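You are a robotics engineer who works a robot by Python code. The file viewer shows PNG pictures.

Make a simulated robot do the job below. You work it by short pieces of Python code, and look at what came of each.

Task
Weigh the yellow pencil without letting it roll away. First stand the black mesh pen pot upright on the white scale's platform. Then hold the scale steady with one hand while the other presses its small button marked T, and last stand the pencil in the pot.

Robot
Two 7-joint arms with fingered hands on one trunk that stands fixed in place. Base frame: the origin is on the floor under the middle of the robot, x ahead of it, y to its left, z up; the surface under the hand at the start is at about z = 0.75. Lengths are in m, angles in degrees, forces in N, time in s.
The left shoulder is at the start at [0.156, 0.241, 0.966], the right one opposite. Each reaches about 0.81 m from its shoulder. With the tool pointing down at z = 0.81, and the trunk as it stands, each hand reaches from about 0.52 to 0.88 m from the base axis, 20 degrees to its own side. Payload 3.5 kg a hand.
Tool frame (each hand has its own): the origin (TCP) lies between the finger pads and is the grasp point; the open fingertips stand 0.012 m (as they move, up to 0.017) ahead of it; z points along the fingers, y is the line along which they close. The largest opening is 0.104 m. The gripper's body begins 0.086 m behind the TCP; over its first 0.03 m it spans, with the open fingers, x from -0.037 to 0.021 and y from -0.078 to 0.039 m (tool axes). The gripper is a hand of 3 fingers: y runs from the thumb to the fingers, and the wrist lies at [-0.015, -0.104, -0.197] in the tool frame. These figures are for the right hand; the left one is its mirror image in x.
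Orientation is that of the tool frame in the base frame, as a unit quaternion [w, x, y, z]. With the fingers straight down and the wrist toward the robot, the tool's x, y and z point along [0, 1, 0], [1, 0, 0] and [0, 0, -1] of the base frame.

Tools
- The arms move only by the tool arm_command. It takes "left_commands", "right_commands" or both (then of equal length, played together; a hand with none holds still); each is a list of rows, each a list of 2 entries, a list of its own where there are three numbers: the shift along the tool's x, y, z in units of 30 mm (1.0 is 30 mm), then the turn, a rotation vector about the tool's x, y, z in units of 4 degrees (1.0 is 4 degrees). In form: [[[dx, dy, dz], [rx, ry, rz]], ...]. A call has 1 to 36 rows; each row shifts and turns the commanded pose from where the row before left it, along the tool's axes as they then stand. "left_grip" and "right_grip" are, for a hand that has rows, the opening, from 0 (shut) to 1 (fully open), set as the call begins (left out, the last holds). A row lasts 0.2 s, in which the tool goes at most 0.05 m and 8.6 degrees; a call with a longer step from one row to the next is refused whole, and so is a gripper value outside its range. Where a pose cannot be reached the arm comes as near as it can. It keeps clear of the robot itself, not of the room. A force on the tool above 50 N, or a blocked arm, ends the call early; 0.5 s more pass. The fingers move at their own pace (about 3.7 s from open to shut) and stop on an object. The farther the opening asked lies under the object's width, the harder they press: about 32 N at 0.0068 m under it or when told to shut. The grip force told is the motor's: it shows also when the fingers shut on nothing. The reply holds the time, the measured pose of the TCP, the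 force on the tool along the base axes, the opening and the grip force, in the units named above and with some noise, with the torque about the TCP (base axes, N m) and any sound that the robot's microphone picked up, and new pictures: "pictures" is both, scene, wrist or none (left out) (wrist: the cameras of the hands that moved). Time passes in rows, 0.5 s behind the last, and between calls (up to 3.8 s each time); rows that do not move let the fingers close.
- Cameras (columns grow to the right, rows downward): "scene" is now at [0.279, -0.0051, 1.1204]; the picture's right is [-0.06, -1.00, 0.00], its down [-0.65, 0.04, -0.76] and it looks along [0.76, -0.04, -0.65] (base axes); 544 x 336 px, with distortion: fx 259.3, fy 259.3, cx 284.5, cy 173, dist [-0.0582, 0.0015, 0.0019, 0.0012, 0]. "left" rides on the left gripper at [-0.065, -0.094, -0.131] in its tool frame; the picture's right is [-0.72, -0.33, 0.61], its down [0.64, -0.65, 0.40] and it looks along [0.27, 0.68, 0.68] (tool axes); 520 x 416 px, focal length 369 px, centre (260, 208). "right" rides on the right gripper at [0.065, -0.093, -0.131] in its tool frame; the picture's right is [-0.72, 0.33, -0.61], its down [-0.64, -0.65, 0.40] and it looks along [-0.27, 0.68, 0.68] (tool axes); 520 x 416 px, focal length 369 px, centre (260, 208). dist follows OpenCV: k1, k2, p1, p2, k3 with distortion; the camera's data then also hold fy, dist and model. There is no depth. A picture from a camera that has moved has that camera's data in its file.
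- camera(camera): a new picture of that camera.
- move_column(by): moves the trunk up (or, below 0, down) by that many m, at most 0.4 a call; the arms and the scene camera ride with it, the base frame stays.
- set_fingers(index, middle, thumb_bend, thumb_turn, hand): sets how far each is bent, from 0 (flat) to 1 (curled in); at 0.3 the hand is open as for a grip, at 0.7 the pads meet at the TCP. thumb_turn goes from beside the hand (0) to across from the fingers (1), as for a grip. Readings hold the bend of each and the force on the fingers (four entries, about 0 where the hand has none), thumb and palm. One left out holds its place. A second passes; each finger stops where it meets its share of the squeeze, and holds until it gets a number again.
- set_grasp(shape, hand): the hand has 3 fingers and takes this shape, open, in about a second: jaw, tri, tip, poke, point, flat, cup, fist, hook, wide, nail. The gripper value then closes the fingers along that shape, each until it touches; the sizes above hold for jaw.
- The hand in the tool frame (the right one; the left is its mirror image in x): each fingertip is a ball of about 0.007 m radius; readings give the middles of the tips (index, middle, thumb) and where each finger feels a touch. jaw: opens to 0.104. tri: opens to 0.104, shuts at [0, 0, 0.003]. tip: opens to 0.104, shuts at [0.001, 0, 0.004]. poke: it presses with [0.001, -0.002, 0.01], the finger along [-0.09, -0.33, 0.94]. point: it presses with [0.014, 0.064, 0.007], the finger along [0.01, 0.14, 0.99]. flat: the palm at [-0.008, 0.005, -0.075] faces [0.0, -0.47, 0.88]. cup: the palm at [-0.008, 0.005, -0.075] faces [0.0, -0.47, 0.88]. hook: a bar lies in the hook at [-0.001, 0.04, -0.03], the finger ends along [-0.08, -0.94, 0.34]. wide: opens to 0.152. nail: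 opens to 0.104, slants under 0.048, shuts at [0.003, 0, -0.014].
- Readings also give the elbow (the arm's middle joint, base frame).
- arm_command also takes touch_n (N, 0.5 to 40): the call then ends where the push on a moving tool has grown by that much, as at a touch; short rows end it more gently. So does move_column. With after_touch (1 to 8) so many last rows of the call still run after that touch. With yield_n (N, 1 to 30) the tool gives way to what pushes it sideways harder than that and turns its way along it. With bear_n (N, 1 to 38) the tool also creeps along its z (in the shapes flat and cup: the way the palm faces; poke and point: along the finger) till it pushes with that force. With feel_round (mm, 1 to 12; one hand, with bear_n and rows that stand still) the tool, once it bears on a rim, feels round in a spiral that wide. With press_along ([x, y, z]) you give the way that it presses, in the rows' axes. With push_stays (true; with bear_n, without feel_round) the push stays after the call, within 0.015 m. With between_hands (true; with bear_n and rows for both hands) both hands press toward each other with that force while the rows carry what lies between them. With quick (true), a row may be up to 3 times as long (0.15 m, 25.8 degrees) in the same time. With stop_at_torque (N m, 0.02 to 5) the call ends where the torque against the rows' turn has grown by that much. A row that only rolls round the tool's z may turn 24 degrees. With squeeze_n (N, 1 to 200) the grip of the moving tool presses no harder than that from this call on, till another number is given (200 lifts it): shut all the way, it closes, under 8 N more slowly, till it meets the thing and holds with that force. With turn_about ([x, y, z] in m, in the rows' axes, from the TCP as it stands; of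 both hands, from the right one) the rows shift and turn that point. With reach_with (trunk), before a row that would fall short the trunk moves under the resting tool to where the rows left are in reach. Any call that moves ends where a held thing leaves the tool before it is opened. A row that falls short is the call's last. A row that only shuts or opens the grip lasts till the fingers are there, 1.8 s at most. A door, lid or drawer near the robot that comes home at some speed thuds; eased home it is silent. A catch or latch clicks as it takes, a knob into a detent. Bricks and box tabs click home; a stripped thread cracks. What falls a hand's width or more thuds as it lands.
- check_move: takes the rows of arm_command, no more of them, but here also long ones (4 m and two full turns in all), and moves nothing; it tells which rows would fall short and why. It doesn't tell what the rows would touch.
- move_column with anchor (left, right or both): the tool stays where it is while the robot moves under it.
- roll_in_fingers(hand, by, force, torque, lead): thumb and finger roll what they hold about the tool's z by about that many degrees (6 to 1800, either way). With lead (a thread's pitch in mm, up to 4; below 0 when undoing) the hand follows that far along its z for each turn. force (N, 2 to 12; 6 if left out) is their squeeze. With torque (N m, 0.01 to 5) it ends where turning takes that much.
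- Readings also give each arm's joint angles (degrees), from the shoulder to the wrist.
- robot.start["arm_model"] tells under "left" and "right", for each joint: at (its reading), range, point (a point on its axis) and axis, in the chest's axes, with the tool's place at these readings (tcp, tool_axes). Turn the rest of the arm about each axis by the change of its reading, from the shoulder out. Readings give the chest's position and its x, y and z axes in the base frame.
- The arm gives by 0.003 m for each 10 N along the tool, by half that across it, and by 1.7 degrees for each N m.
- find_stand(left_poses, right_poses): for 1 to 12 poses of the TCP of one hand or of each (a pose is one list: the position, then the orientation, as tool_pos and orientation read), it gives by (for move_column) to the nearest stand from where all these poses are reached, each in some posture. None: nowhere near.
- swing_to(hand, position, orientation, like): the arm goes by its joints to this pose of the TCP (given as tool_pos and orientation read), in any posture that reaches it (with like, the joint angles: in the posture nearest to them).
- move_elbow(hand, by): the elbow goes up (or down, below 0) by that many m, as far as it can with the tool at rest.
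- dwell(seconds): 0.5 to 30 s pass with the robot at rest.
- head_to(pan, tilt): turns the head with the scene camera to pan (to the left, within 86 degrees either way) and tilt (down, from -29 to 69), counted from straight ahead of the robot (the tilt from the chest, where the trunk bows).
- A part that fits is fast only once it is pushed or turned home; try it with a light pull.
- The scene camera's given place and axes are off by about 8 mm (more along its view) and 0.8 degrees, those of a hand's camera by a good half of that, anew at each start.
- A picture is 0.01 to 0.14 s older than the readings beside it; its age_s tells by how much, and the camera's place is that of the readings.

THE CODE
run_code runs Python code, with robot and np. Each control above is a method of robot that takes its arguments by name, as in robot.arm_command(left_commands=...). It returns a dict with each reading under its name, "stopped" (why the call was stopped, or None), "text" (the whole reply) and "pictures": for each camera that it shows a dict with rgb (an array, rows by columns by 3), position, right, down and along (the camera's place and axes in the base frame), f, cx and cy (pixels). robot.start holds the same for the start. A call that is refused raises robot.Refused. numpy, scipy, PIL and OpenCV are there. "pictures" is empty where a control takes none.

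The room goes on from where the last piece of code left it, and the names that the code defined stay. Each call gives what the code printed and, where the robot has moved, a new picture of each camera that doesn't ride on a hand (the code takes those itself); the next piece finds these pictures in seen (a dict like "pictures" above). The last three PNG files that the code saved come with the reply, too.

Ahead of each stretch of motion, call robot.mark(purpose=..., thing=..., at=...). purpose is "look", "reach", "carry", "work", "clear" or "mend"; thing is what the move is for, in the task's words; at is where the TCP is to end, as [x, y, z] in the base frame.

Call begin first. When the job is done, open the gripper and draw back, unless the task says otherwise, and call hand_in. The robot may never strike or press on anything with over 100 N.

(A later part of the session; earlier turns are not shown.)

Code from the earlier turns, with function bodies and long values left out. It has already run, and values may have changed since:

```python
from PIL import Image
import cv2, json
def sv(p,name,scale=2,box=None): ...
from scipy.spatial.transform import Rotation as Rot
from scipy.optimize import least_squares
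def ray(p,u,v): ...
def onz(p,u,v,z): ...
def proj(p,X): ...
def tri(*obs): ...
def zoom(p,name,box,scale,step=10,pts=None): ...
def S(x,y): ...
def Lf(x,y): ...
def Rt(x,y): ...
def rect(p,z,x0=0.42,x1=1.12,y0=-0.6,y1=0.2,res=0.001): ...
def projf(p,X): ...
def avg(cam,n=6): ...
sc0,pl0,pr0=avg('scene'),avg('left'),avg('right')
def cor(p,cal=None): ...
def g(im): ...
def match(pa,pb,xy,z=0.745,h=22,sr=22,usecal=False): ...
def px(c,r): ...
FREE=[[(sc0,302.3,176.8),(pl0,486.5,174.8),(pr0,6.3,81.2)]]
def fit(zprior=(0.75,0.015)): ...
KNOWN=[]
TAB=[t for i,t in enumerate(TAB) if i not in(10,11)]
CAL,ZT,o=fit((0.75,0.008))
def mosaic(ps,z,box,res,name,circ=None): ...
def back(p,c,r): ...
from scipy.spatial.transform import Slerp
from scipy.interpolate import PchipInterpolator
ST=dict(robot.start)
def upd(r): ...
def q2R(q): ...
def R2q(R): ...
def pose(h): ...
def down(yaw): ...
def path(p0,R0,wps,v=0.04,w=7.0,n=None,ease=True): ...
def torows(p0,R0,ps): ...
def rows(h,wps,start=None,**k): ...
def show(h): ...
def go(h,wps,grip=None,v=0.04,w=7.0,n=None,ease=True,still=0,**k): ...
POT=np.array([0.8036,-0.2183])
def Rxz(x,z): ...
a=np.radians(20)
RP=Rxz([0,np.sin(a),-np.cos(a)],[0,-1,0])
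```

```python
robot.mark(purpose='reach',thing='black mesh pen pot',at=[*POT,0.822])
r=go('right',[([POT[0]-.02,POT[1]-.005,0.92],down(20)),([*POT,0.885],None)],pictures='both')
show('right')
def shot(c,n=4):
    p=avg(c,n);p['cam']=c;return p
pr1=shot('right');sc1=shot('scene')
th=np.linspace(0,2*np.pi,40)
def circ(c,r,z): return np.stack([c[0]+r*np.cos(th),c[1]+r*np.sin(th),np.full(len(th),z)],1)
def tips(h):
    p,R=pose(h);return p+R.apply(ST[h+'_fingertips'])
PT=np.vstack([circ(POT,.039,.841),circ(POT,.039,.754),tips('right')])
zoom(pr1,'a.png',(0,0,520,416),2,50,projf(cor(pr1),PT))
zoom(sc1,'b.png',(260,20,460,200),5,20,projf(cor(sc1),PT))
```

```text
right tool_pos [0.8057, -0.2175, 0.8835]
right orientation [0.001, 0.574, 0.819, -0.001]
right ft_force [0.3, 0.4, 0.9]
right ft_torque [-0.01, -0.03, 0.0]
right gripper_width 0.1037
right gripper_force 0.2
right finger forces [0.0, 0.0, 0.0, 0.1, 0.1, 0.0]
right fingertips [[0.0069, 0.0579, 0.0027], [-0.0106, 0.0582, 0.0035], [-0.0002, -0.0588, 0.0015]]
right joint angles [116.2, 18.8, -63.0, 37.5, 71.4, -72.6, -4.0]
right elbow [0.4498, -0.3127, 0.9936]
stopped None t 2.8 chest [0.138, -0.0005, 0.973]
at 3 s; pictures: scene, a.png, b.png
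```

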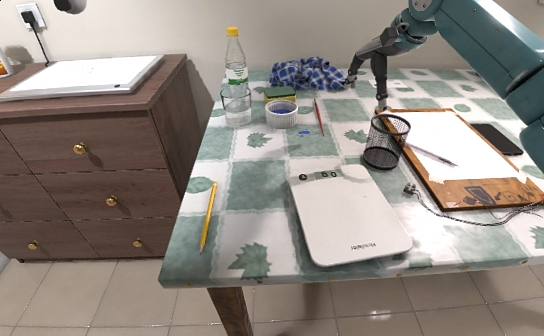

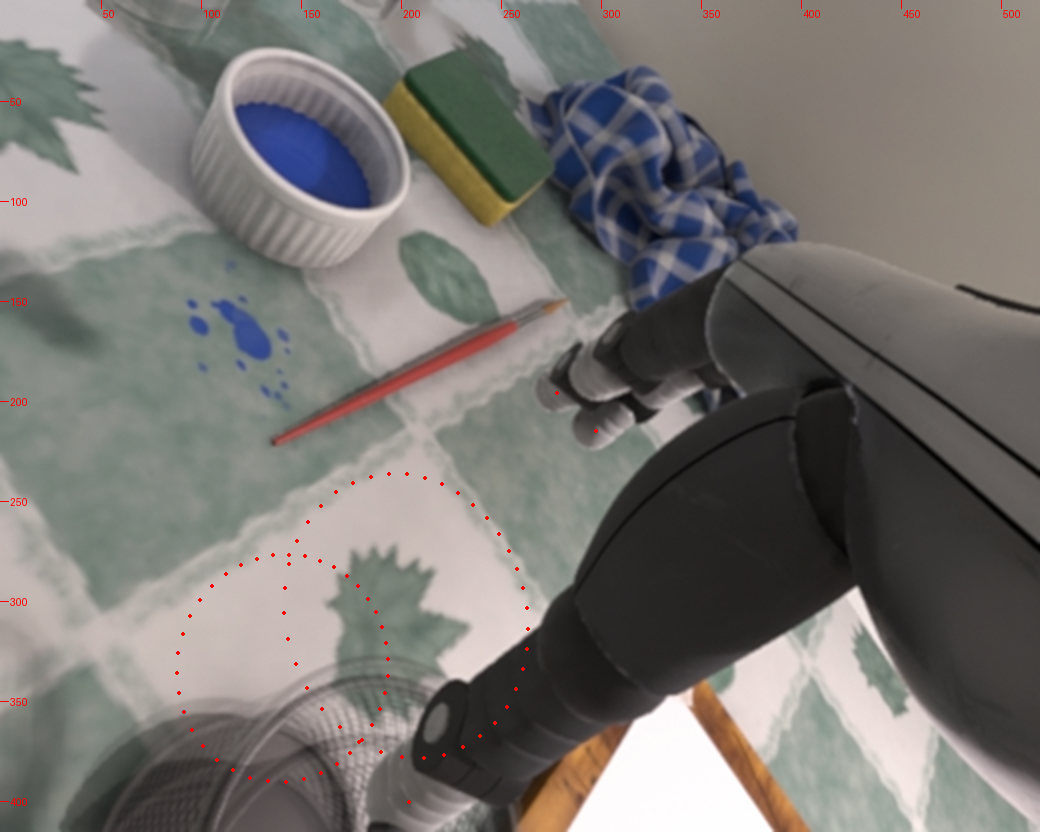

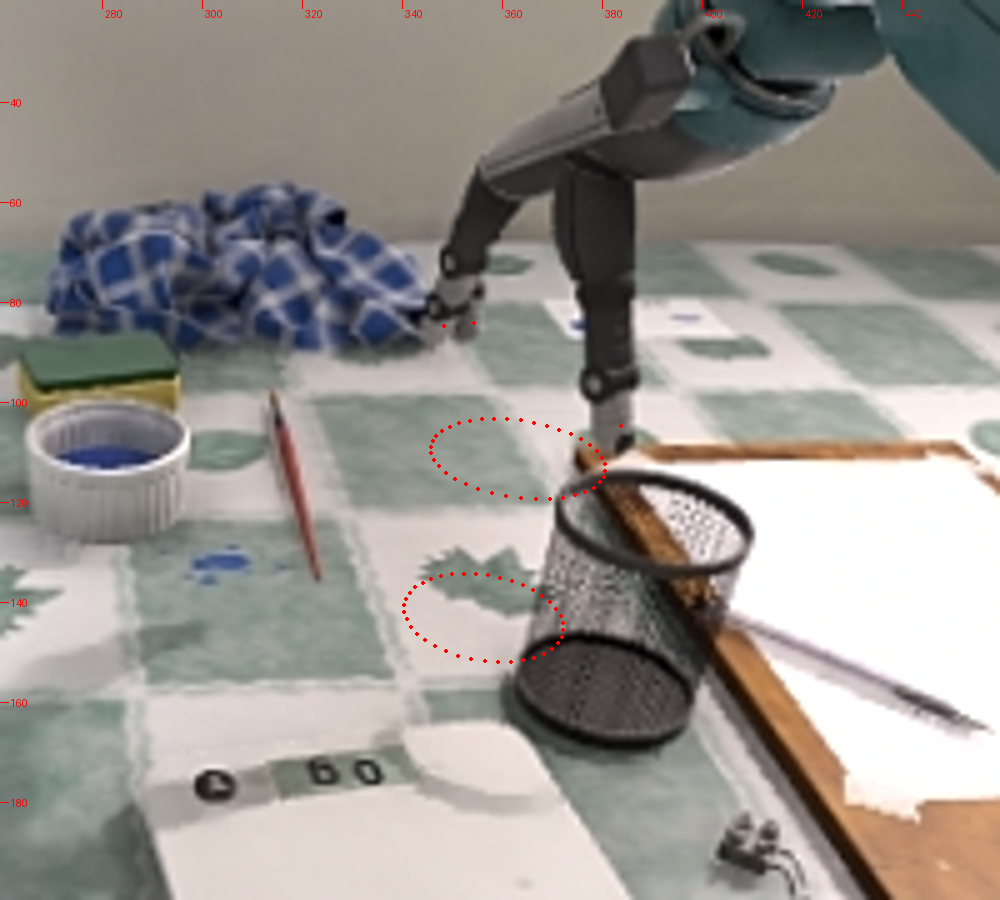

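```python
print(r['text'])
zoom(r['pictures']['right'],'a.png',(0,0,520,416),2,50,projf(cor(r['pictures']['right']),PT))
x=robot.camera(camera='right');print(x['text'],x['taken'])
pr1=shot('right');sc1=shot('scene')
zoom(pr1,'b.png',(0,0,520,416),2,50)
mosaic([r['pictures']['scene'],sc1,pr1],0.754,(0.68,0.87,-0.33,-0.15),0.0004,'c.png')
```

```text
time: 2.8
left_tool_pos: [0.5111, 0.1016, 1.1066]
left_orientation: [0.0, 0.707, 0.707, 0.0]
left_ft_force: [0.7, 0.1, 0.0]
left_ft_torque: [0.0, 0.0, 0.01]
left_gripper_width: 0.1035
left_gripper_force: 0.1
left_shape: jaw
left_bend: [0.3, 0.3, 0.3, 0.97]
left_finger forces: [0.0, 0.0, 0.1, 0.0, 0.0, 0.1]
left_fingertips: [[-0.0054, 0.0579, 0.0031], [0.011, 0.0595, 0.0045], [0.0, -0.0589, 0.0015]]
left_joint angles: [147.3, 24.3, -63.9, 93.5, 89.5, -115.3, 68.6]
left_elbow: [0.3832, 0.3424, 1.1358]
right_tool_pos: [0.8057, -0.2175, 0.8835]
right_orientation: [0.001, 0.574, 0.819, -0.001]
right_ft_force: [0.3, 0.4, 0.9]
right_ft_torque: [-0.01, -0.03, 0.0]
right_gripper_width: 0.1037
right_gripper_force: 0.2
right_shape: jaw
right_bend: [0.3, 0.3, 0.3, 0.97]
right_finger forces: [0.0, 0.0, 0.0, 0.1, 0.1, 0.0]
right_fingertips: [[0.0069, 0.0579, 0.0027], [-0.0106, 0.0582, 0.0035], [-0.0002, -0.0588, 0.0015]]
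right_joint angles: [116.2, 18.8, -63.0, 37.5, 71.4, -72.6, -4.0]
right_elbow: [0.4498, -0.3127, 0.9936]
right joints allow a turn about the tool's z of: [60.0, -10.0]
trunk travel left (down, up): [-0.068, 0.686]
chest position: [0.138, -0.0005, 0.973]
chest axes: [[0.9237, 0.0, -0.3831], [0.0, 1.0, 0.0], [0.3831, 0.0, 0.9237]]
head pan, tilt: [-3.1, 40.7]
taken
at 3 s; pictures: a.png, b.png, c.png
```

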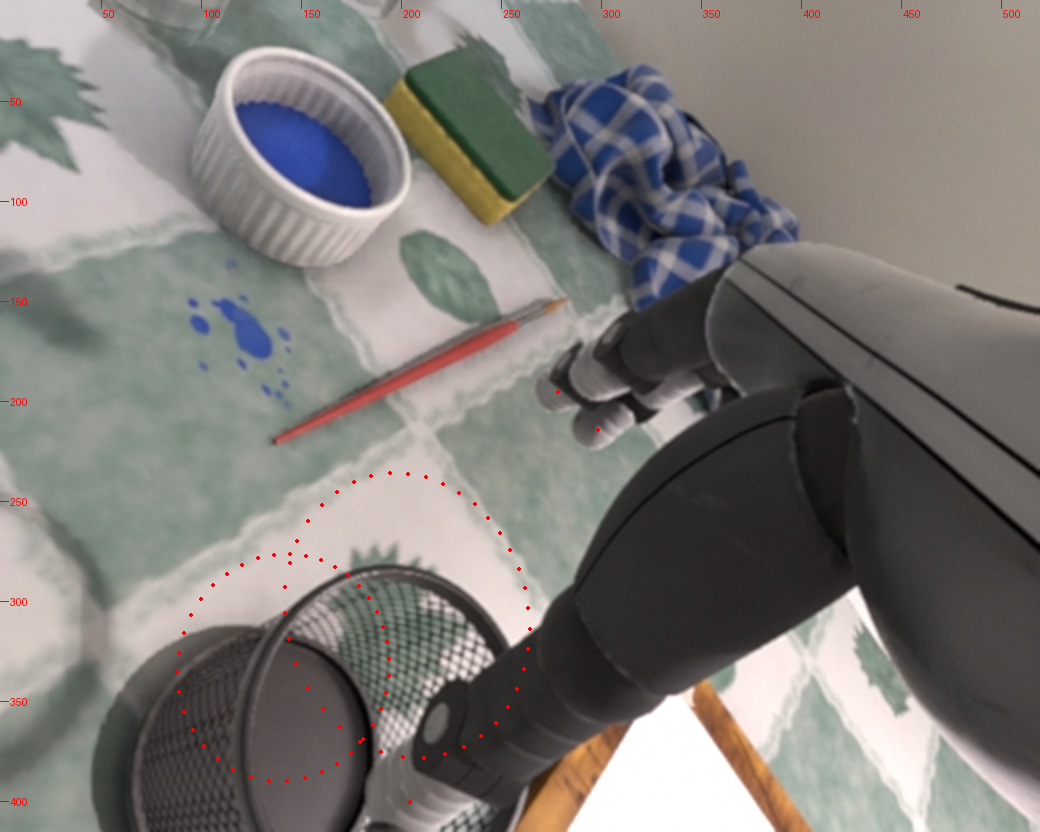

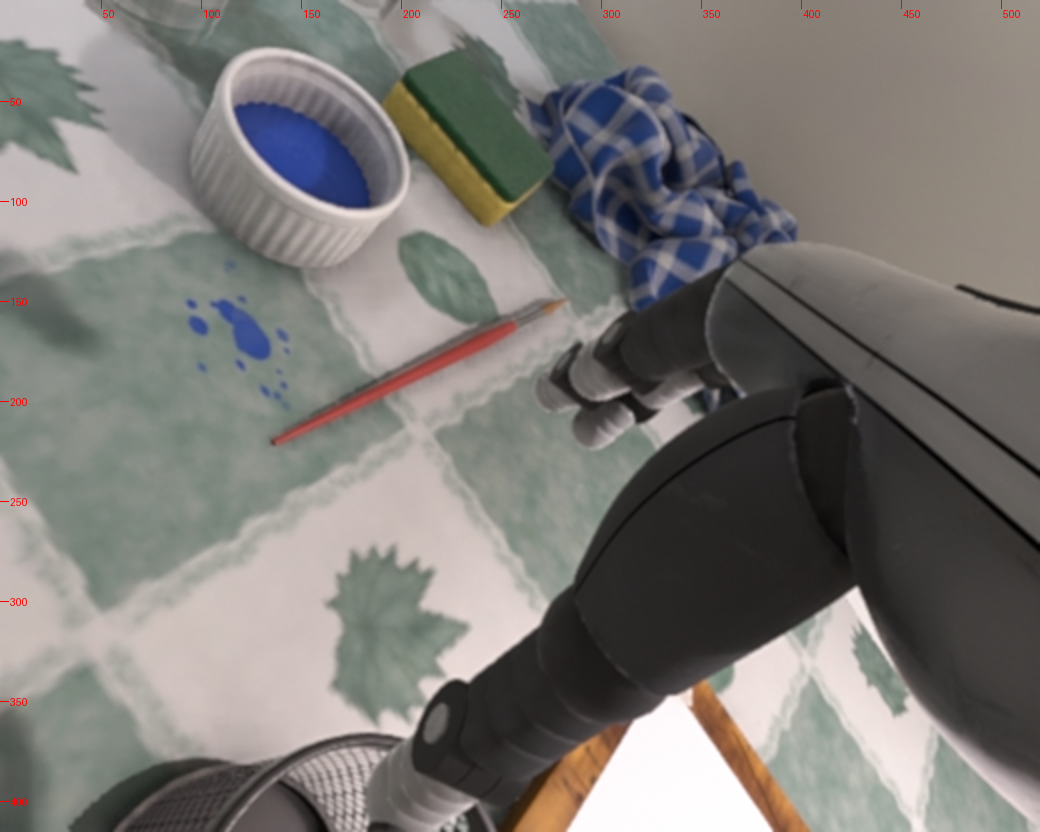

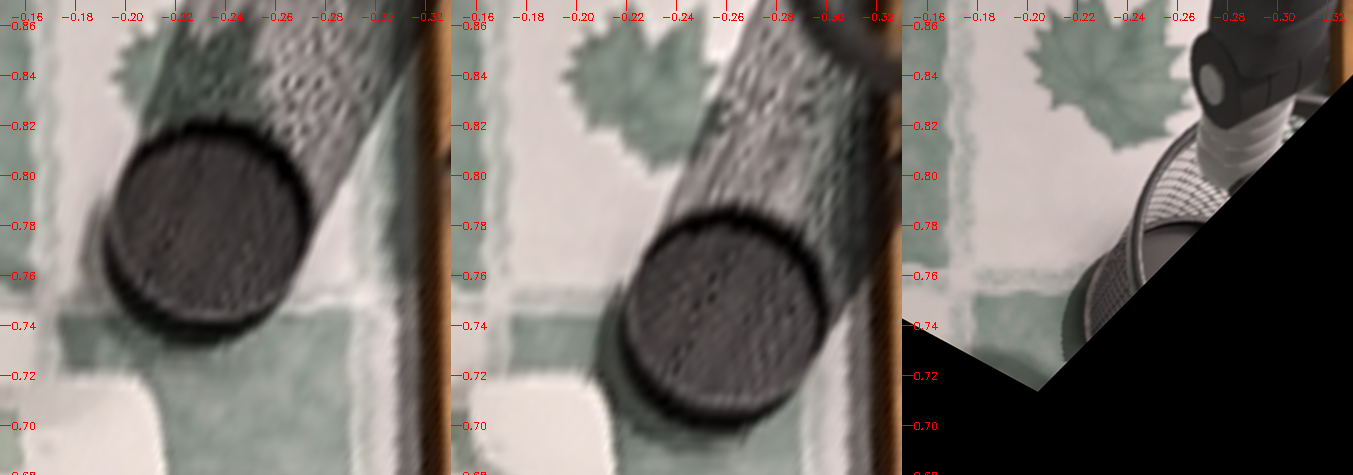

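```python
for pa,pb,lst in((pr1,pl0,[(0.868,-0.097),(0.998,-0.117),(0.84,0.025),(1.07,-0.175)]),(pr1,pr0,[(0.868,-0.097),(0.998,-0.11),(1.07,-0.175)]),(pr1,sc1,[(0.868,-0.097),(0.84,-0.222),(0.76,-0.172),(0.84,0.025),(0.915,-0.18)])):
    for c in lst:
        m=match(pa,pb,c,z=ZT,usecal=True,sr=18)
        print(pa['cam'],pb['cam'],c,m and m[1:])
        if m and m[1]>0.85: TAB.append(m[0])
CAL,ZT,o=fit((0.75,0.008));print(o.fun.round(1))
print('T',tri(*[(cor(p),u,v) for p,u,v in FREE[0]]))
print('rim c',tri(back(sc0,489,122),back(pr0,413,194)))
print('base c',tri(back(sc0,420,295),back(pr0,421.5,310)))
sc2=shot('scene');pr2=shot('right')
print(np.abs(sc2['rgb'].astype(float)-sc1['rgb'])[110:170,360:410].mean())
zr=tri(back(sc0,489,122),back(pr0,413,194))[0][2]
mosaic([sc2,pr2],zr,(0.68,0.81,-0.33,-0.19),0.0003,'a.png',[(0.748,-0.261,.04)])
mosaic([sc2,pr2],zr-.087,(0.68,0.81,-0.33,-0.19),0.0003,'b.png',[(0.748,-0.261,.04)])
zoom(sc2,'c.png',(330,50,420,130),10,10,projf(cor(sc2),tips('right')))
```

```text
right left (0.868, -0.097) (0.9875955581665039, (np.float64(-0.0012), np.float64(0.0009)))
right left (0.998, -0.117) (0.9466031789779663, (np.float64(-0.0021), np.float64(0.001)))
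right left (0.84, 0.025) None
right left (1.07, -0.175) (0.4797612130641937, (np.float64(-0.002), np.float64(0.0011)))
right right (0.868, -0.097) (0.9882952570915222, (np.float64(-0.0009), np.float64(0.0009)))
right right (0.998, -0.11) (0.9839392304420471, (np.float64(-0.0016), np.float64(0.0012)))
right right (1.07, -0.175) None
right scene (0.868, -0.097) (0.9546412825584412, (np.float64(-0.0011), np.float64(0.001)))
right scene (0.84, -0.222) (0.9775203466415405, (np.float64(-0.001), np.float64(0.002)))
right scene (0.76, -0.172) (0.5512673258781433, (np.float64(-0.0002), np.float64(0.0026)))
right scene (0.84, 0.025) None
right scene (0.915, -0.18) (0.9566277265548706, (np.float64(-0.0016), np.float64(0.0015)))
z 0.7470880901706148 0.004443988653274154 cost 4.643815131364702 69
{'scene': (array([7. , 2.5, 3.8]), array([-0.07,  0.01, -0.22])), 'left': (array([-0.9, -2.3,  1.6]), array([-0.  , -0.02,  0.22])), 'right': (array([-1.8, -1.2, -6.1]), array([0.19, 0.26, 0.07]))}
[-0.5  0.1 -0.1  0.   0.5 -0.1  0.1 -0.1  0.1 -0.2 -0.1  0.1  0.5  0.3
 -0.5  0.2  0.2 -0.1 -0.5  0.3 -0.2  0.1 -0.1  0.3  0.5 -1.1 -0.1  0.6
 -0.1  0.2  0.   0.1  0.2  0.1 -0.1  0.1 -0.1 -0.1  0.  -0.  -0.  -0.3
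  0.1 -0.1  0.1 -0.2 -0.1  0.3 -0.   0.2  1.4  0.5  0.5 -0.1  0.  -0.4
 -0.3 -0.8  0.3 -0.  -0.1  0.6 -0.6 -0.4 -1.2  0.5  0.7  0.2 -0.4]
T (array([ 0.6727, -0.0704,  0.7658]), [0.0003, 0.0003, 0.0002])
rim c (array([ 0.8052, -0.2191,  0.8417]), [0.0, 0.0])
base c (array([ 0.8046, -0.2187,  0.7548]), [0.0003, 0.0003])
0.425
at 3 s; pictures: a.png, b.png, c.png
```

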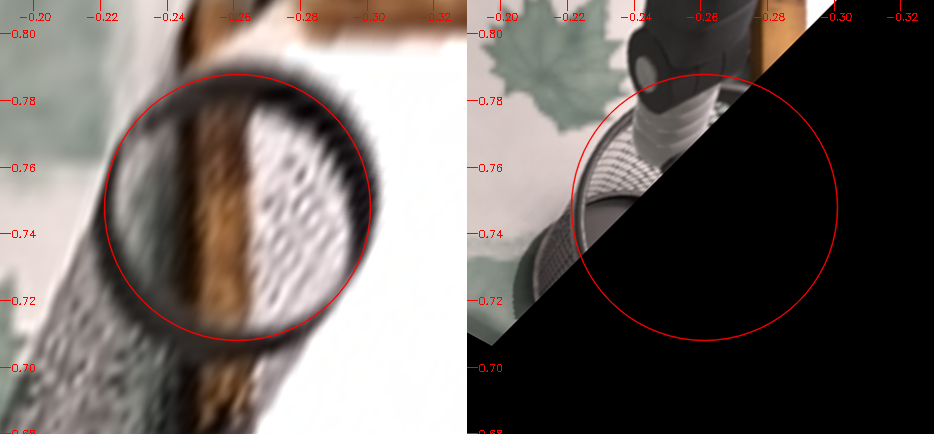

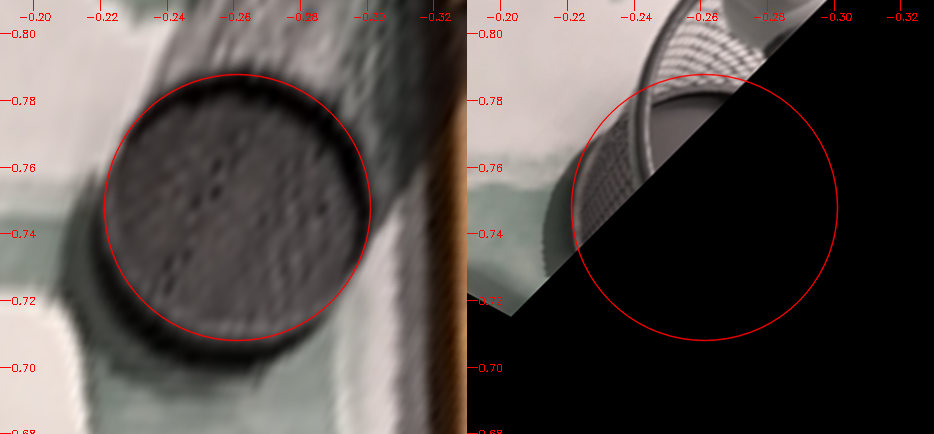

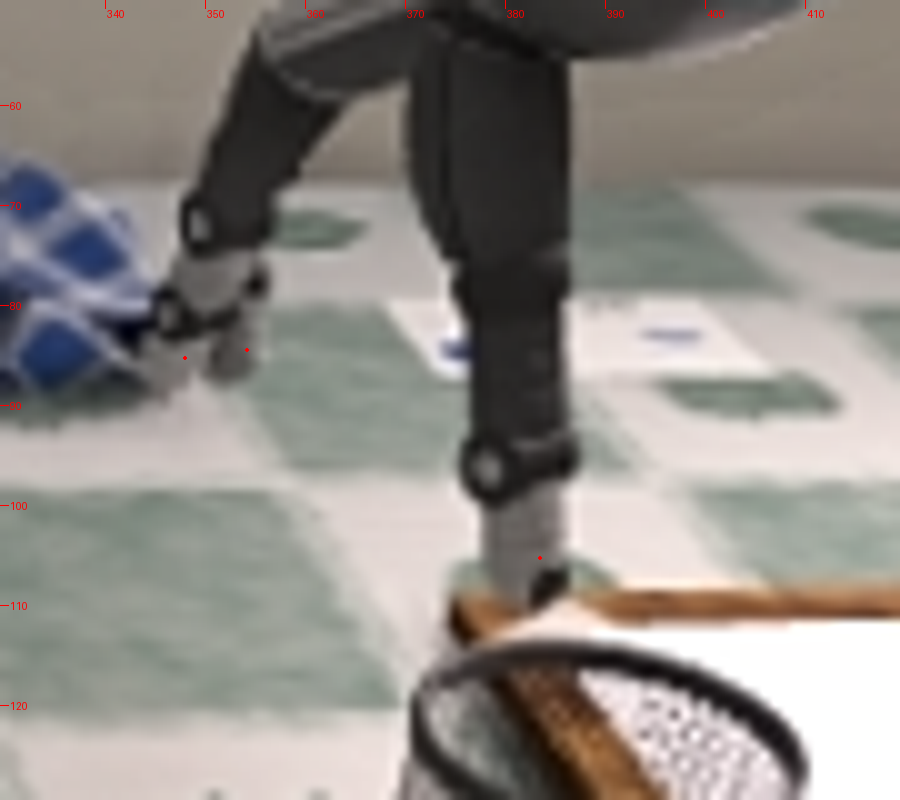

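```python
T3=tips('right')
KNOWN+= [((sc2,346.2,86.0,1.0),T3[0]),((sc2,352.6,84.6,1.0),T3[1]),((sc2,382.3,106.2,1.2),T3[2]),((pr2,277.5,195.5,2.5),T3[0]),((pr2,297,213.5,2.5),T3[1])]
uv=projf(cor(sc2),[0.748,-0.2615,zr])[0]
CAL,ZT,o=fit((0.75,0.008));print(o.fun.round(1)[-29:])
zr=tri(back(sc0,489,122),back(pr0,413,194))[0][2]
P=onz(cor(sc2),*uv,zr);print(P)
POT=P[:2]
robot.mark(purpose='reach',thing='black mesh pen pot',at=[*POT,0.826])
r=go('right',[([POT[0]+.004,POT[1]+.003,0.876],down(20)),([*POT,0.862],None)],v=0.025,pictures='both')
show('right')
PT=np.vstack([circ(POT,.039,zr),circ(POT,.039,zr-.087),tips('right')])
pr3=shot('right',1);sc3=shot('scene',1)
zoom(pr3,'a.png',(0,0,520,416),2,50,projf(cor(pr3),PT))
zoom(sc3,'b.png',(280,20,480,200),5,20,projf(cor(sc3),PT))
```

```text
z 0.7493599875795203 0.0025954538866358426 cost 5.735569888846587 79
{'scene': (array([8.2, 2.4, 1.5]), array([-0.04,  0.05, -0.15])), 'left': (array([-0.5, -2.3, -0.8]), array([0.08, 0.01, 0.25])), 'right': (array([-1.6, -0.2, -8.7]), array([0.13, 0.37, 0.14]))}
[ 0.8 -0.2  0.5  0.4 -0.  -0.4 -0.2 -0.3 -0.1  0.1  1.6  0.5  0.2 -0.1
  0.1 -0.3 -0.2 -0.8 -0.2  0.2  0.   0.7 -0.5 -0.1 -1.7  0.4  1.1  0.4
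 -0.1]
[ 0.74526329 -0.26257052  0.844     ]
right tool_pos [0.7415, -0.2636, 0.8618]
right orientation [-0.001, 0.572, 0.82, 0.003]
right ft_force [0.4, 0.3, -0.1]
right ft_torque [0.01, 0.03, 0.02]
right gripper_width 0.1037
right gripper_force 0.0
right finger forces [0.1, 0.0, 0.0, 0.0, 0.0, 0.0]
right fingertips [[0.0069, 0.0579, 0.0027], [-0.0106, 0.0582, 0.0035], [-0.0002, -0.0588, 0.0015]]
right joint angles [108.2, 39.1, -62.6, 70.2, 73.2, -75.1, 7.4]
right elbow [0.4058, -0.4124, 0.9605]
stopped None t 4.8 chest [0.1378, 0.0003, 0.9741]
at 5 s; pictures: scene, a.png, b.png
```

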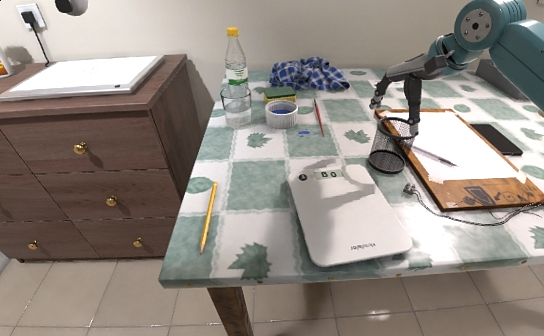

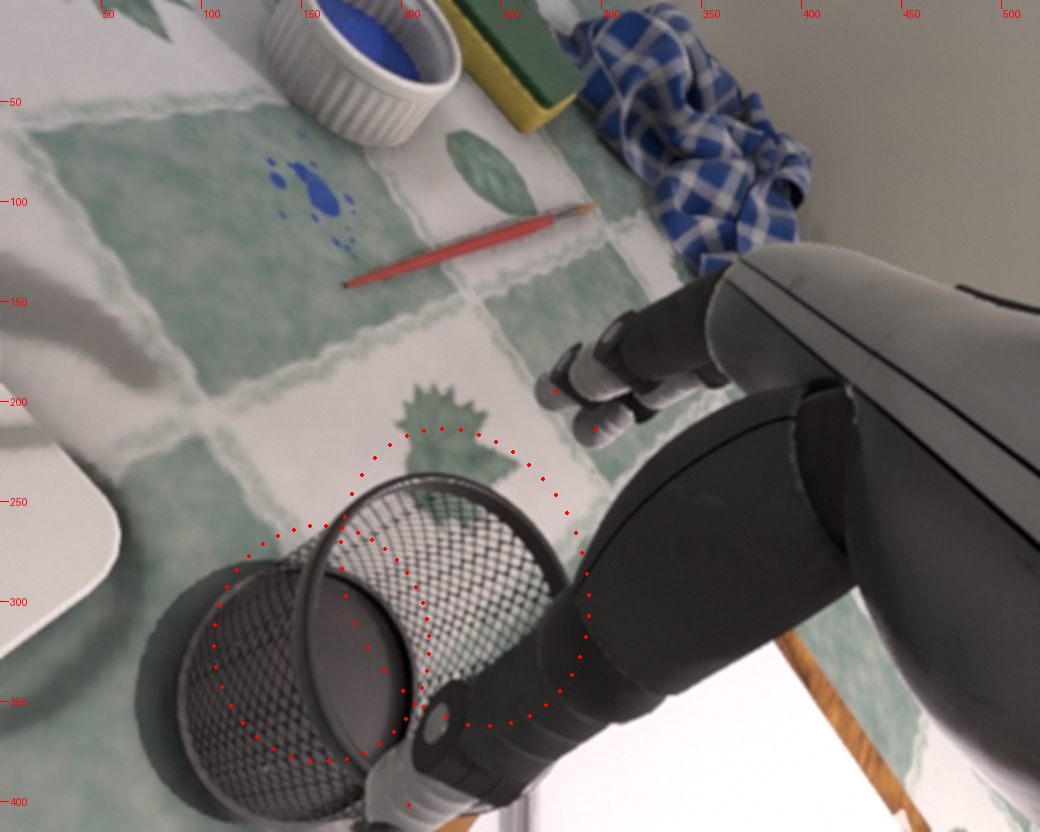

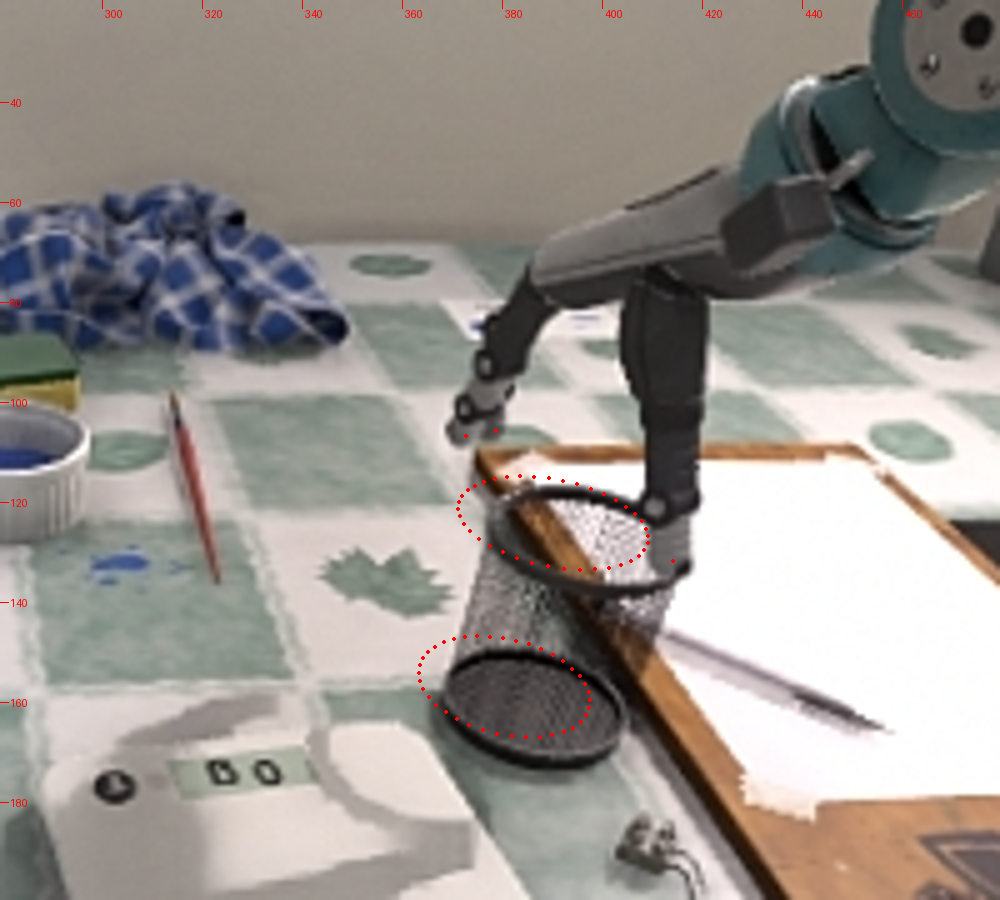

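```python
pr4=shot('right');sc4=shot('scene')
for p in(r['pictures']['right'],pr3,pr4): print(p['position'])
G=[(0.729,-0.268,.04)]
mosaic([r['pictures']['right'],pr4,sc4],zr,(0.67,0.79,-0.33,-0.21),0.0003,'a.png',G)
mosaic([r['pictures']['right'],pr4,sc4],zr-.087,(0.67,0.79,-0.33,-0.21),0.0003,'b.png',G)
```

```text
[ 0.6311 -0.235   0.9914]
[ 0.6311 -0.235   0.9914]
[ 0.6311 -0.235   0.9914]
at 5 s; pictures: a.png, b.png
```

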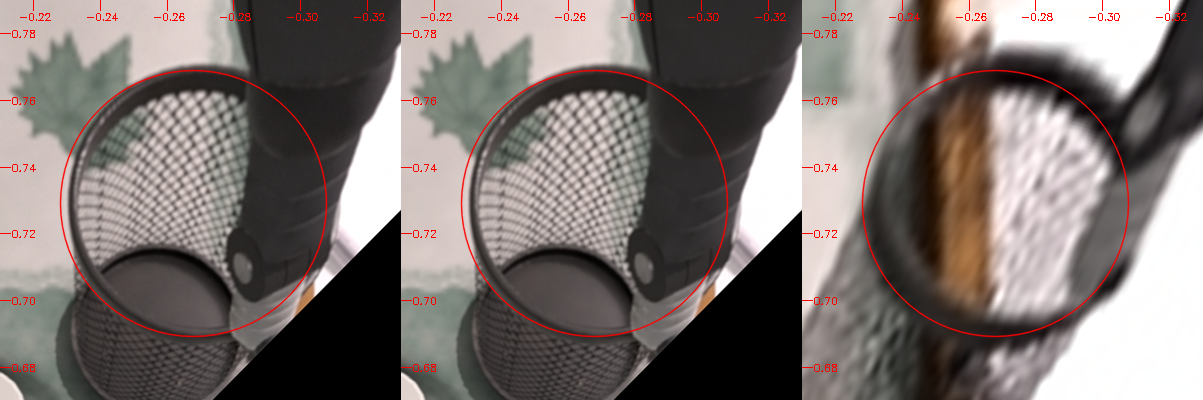

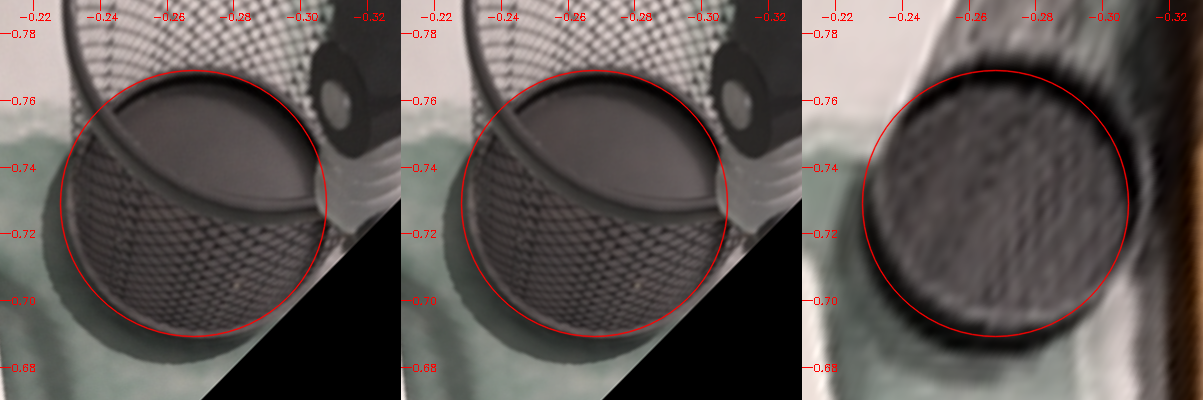

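```python
CMD={'left':pose('left'),'right':(np.array([0.7430,-0.2634,0.8630]),down(20))}
def go(h,wps,grip=None,v=0.04,w=7.0,n=None,ease=True,still=0,**k):
    st=CMD[h]
    ps=path(*st,wps,v=v,w=w,n=n,ease=ease) if wps else []
    a={h+'_commands':torows(*st,ps)+[[[0,0,0],[0,0,0]]]*still}
    if grip is not None: a[h+'_grip']=grip
    r=upd(robot.arm_command(**a,**k))
    if r['stopped'] or 'bear_n' in k: CMD[h]=pose(h)
    elif ps: CMD[h]=ps[-1]
    return r
POT=np.array([0.729,-0.2698])
robot.mark(purpose='reach',thing='black mesh pen pot',at=[*POT,0.827])
r=go('right',[([POT[0],POT[1]+.001,0.857],down(20)),([POT[0],POT[1]+.001,0.827],None)],v=0.012)
show('right')
r=go('right',[],grip=0.6,still=1,squeeze_n=9,pictures='both')
print(r['text'])
sv(r['pictures']['right'],'a.png');zoom(r['pictures']['scene'],'b.png',(300,40,500,220),5,20)
```

```text
right tool_pos [0.73, -0.2702, 0.8253]
right orientation [-0.001, 0.572, 0.82, 0.001]
right ft_force [-0.1, -0.9, -0.5]
right ft_torque [-0.02, -0.02, 0.01]
right gripper_width 0.1037
right gripper_force 0.0
right finger forces [0.0, 0.1, 0.0, 0.0, 0.1, 0.0]
right fingertips [[0.0069, 0.0579, 0.0027], [-0.0106, 0.0582, 0.0035], [-0.0002, -0.0588, 0.0015]]
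right joint angles [102.7, 43.2, -62.3, 77.0, 71.8, -72.0, 9.8]
right elbow [0.391, -0.4314, 0.9374]
stopped None t 6.4 chest [0.1379, 0.0002, 0.9741]
time: 7.8
left_tool_pos: [0.511, 0.1016, 1.1066]
left_orientation: [0.0, 0.707, 0.707, 0.0]
left_ft_force: [-0.1, -1.0, -0.2]
left_mean force: [0.13, -0.02, -0.03]
left_ft_torque: [0.02, 0.0, 0.01]
left_gripper_width: 0.1035
left_gripper_force: 0.1
left_shape: jaw
left_bend: [0.3, 0.3, 0.3, 0.97]
left_finger forces: [0.0, 0.0, 0.1, 0.0, 0.1, 0.0]
left_fingertips: [[-0.0054, 0.0579, 0.0031], [0.011, 0.0595, 0.0045], [0.0, -0.0589, 0.0015]]
left_joint angles: [147.1, 24.4, -63.9, 93.7, 89.4, -115.2, 68.7]
left_elbow: [0.3854, 0.3394, 1.1424]
right_tool_pos: [0.7301, -0.2701, 0.8254]
right_orientation: [-0.001, 0.573, 0.819, 0.002]
right_ft_force: [0.0, -0.1, -0.4]
right_mean force: [-0.03, -0.14, 0.05]
right_ft_torque: [0.02, -0.04, -0.03]
right_gripper_width: 0.0743
right_gripper_force: 9.1
right_shape: jaw
right_bend: [0.42, 0.42, 0.42, 0.99]
right_finger forces: [6.2, 2.1, 0.0, 0.0, 8.1, 0.0]
right_fingertips: [[0.0057, 0.0447, 0.0043], [-0.0109, 0.0444, 0.0039], [-0.0002, -0.0444, 0.0027]]
right_touch: [[0.0065, 0.0393, 0.0049], [-0.011, 0.0394, 0.0034], [0.0001, -0.038, 0.0031]]
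right_joint angles: [102.7, 43.2, -62.3, 77.0, 71.8, -72.0, 9.8]
right_elbow: [0.391, -0.4314, 0.9374]
right joints allow a turn about the tool's z of: [110.0, -50.0]
trunk travel left (down, up): [-0.068, 0.686]
chest position: [0.1379, 0.0003, 0.974]
chest axes: [[0.9243, 0.0, -0.3817], [0.0, 1.0, 0.0], [0.3817, 0.0, 0.9243]]
head pan, tilt: [-3.1, 40.7]
at 8 s; pictures: scene, a.png, b.png
```

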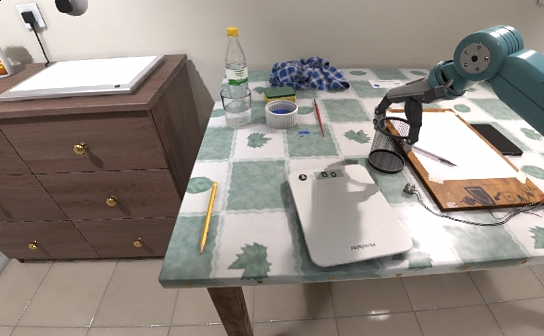

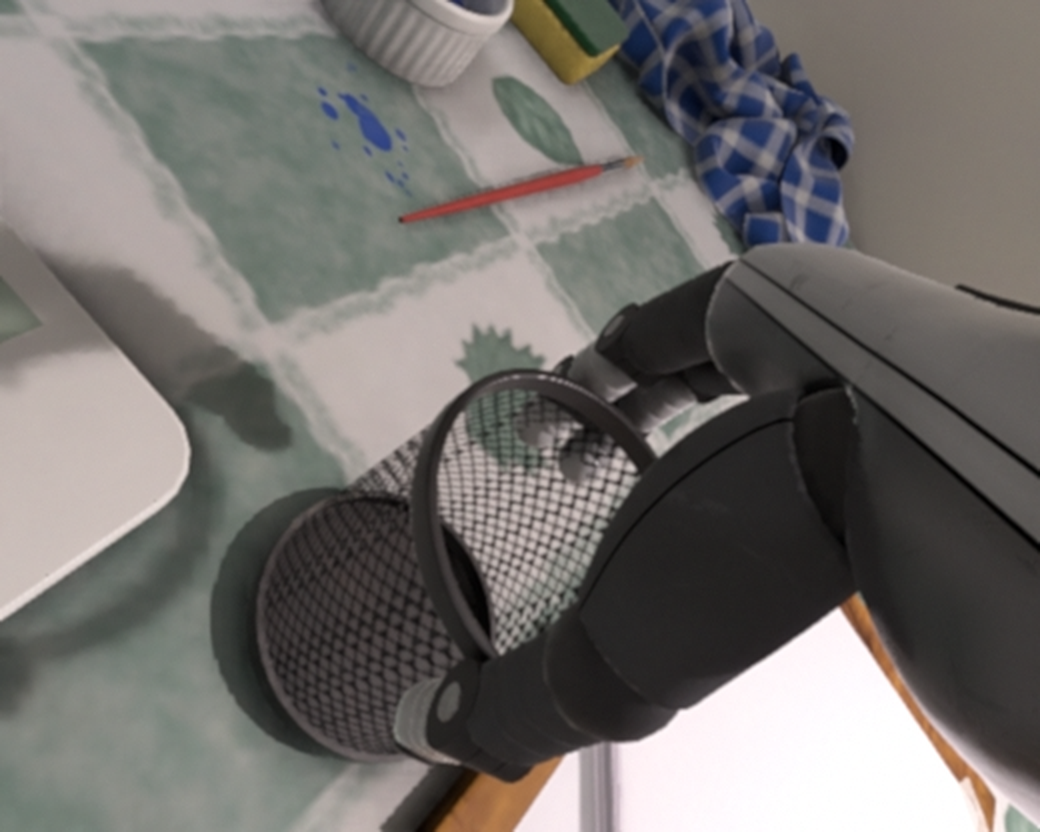

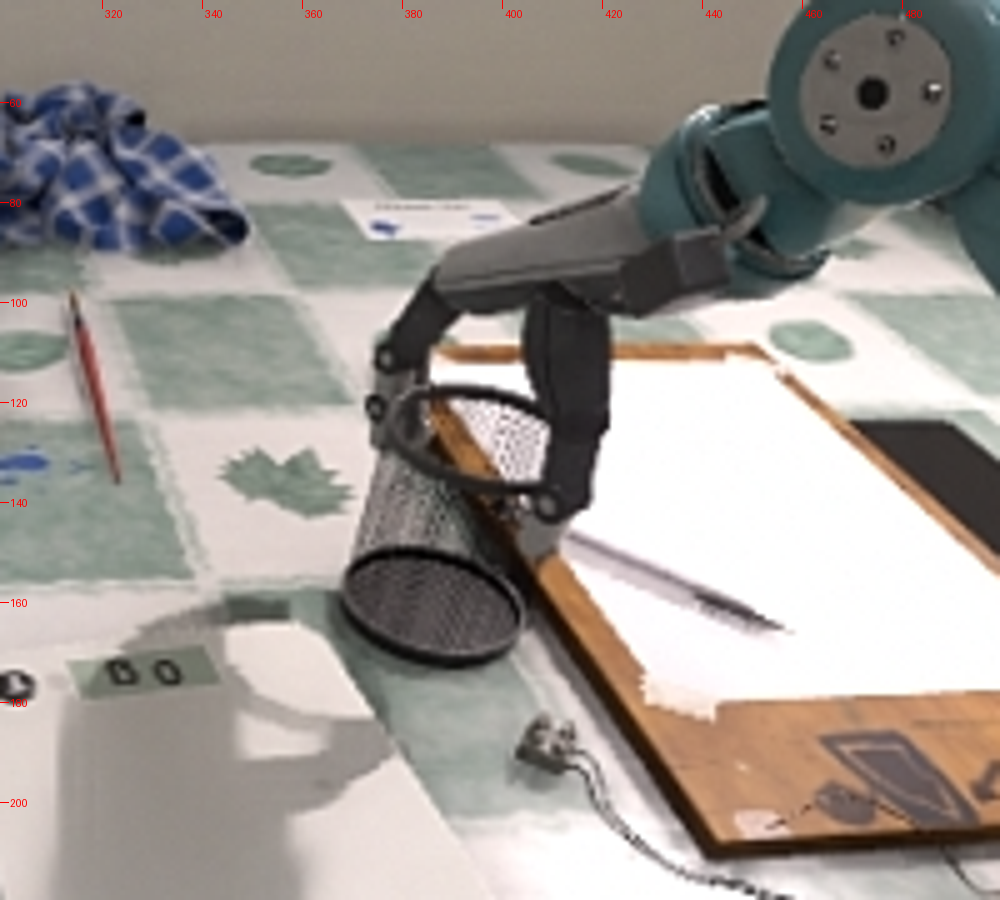

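```python
PL=np.array([0.572,-0.138])
robot.mark(purpose='carry',thing='black mesh pen pot',at=[*PL,0.844])
r=go('right',[([POT[0]-.003,POT[1]+.003,0.862],down(20)),([0.66,-0.21,0.882],down(28)),([PL[0]+.004,PL[1]-.003,0.872],down(35)),([*PL,0.858],None)],v=0.028,pictures='both')
show('right')
pr5=shot('right');sc5=shot('scene')
sv(pr5,'a.png');zoom(sc5,'b.png',(260,90,460,290),5,20)
```

```text
right tool_pos [0.5714, -0.1361, 0.8568]
right orientation [0.0, 0.462, 0.887, 0.001]
right ft_force [0.4, -0.3, -0.6]
right ft_torque [0.01, -0.01, -0.01]
right gripper_width 0.0739
right gripper_force 9.0
right finger forces [6.1, 2.2, 0.1, 0.1, 8.1, 0.1]
right fingertips [[0.0057, 0.0447, 0.0043], [-0.0109, 0.0444, 0.0039], [-0.0002, -0.0444, 0.0027]]
right joint angles [104.6, 46.5, -62.3, 117.3, 74.7, -81.1, 33.0]
right elbow [0.3826, -0.4422, 0.9483]
stopped None t 10.3 chest [0.1381, 0.0002, 0.9737]
at 10 s; pictures: scene, a.png, b.png
```

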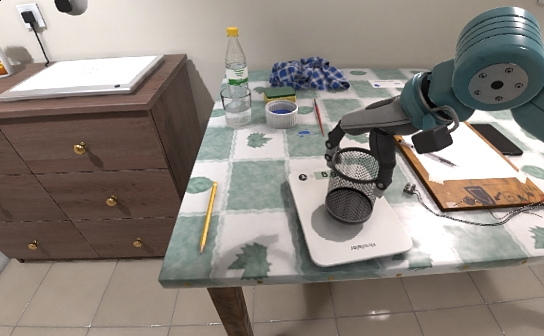

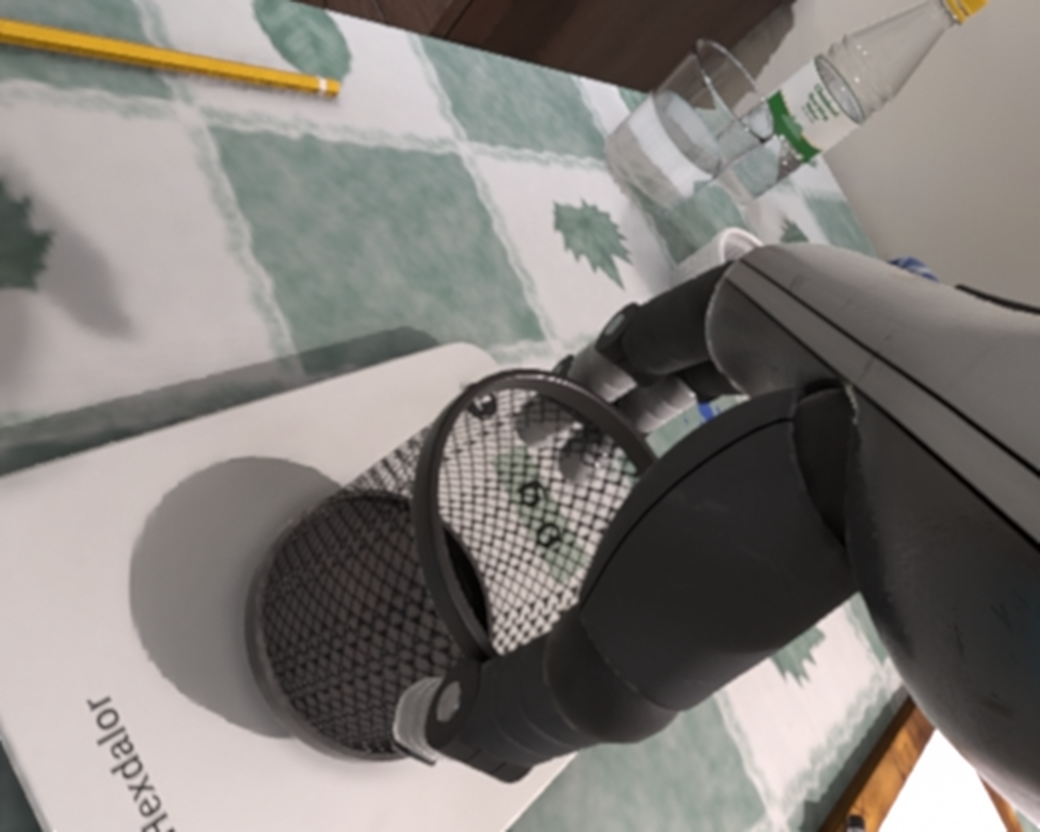

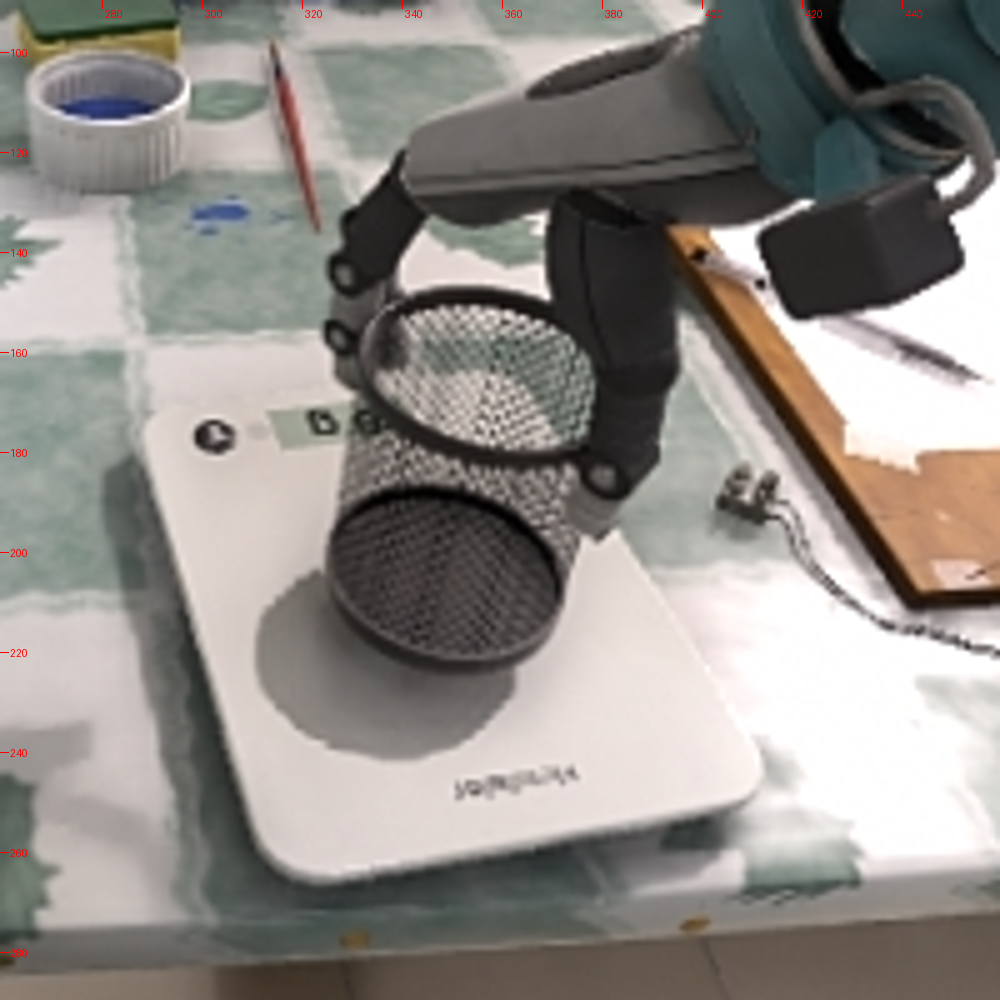

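```python
r=go('right',[([*PL,0.836],down(35))],n=9,ease=False,touch_n=2.0,pictures='both')
show('right')
pr6=shot('right');sc6=shot('scene')
sv(pr6,'a.png');zoom(sc6,'b.png',(260,90,460,290),5,20)
```

```text
right tool_pos [0.5723, -0.1371, 0.8439]
right orientation [0.0, 0.462, 0.887, 0.001]
right ft_force [0.1, -0.2, -1.2]
right ft_torque [0.01, -0.04, -0.03]
right gripper_width 0.0733
right gripper_force 8.9
right finger forces [6.0, 2.2, 0.0, 0.1, 8.1, 0.1]
right fingertips [[0.0057, 0.0447, 0.0043], [-0.0109, 0.0444, 0.0039], [-0.0002, -0.0444, 0.0027]]
right joint angles [102.6, 47.1, -62.8, 118.0, 73.0, -79.7, 33.0]
right elbow [0.3784, -0.4457, 0.9402]
stopped stopped in row 8 (right hand): the force on the tool changed by as much as was asked; the commanded pose now lies on the row's line, as far along as the tool got t 12.4 chest [0.138, 0.0003, 0.9737]
at 12 s; pictures: scene, a.png, b.png
```

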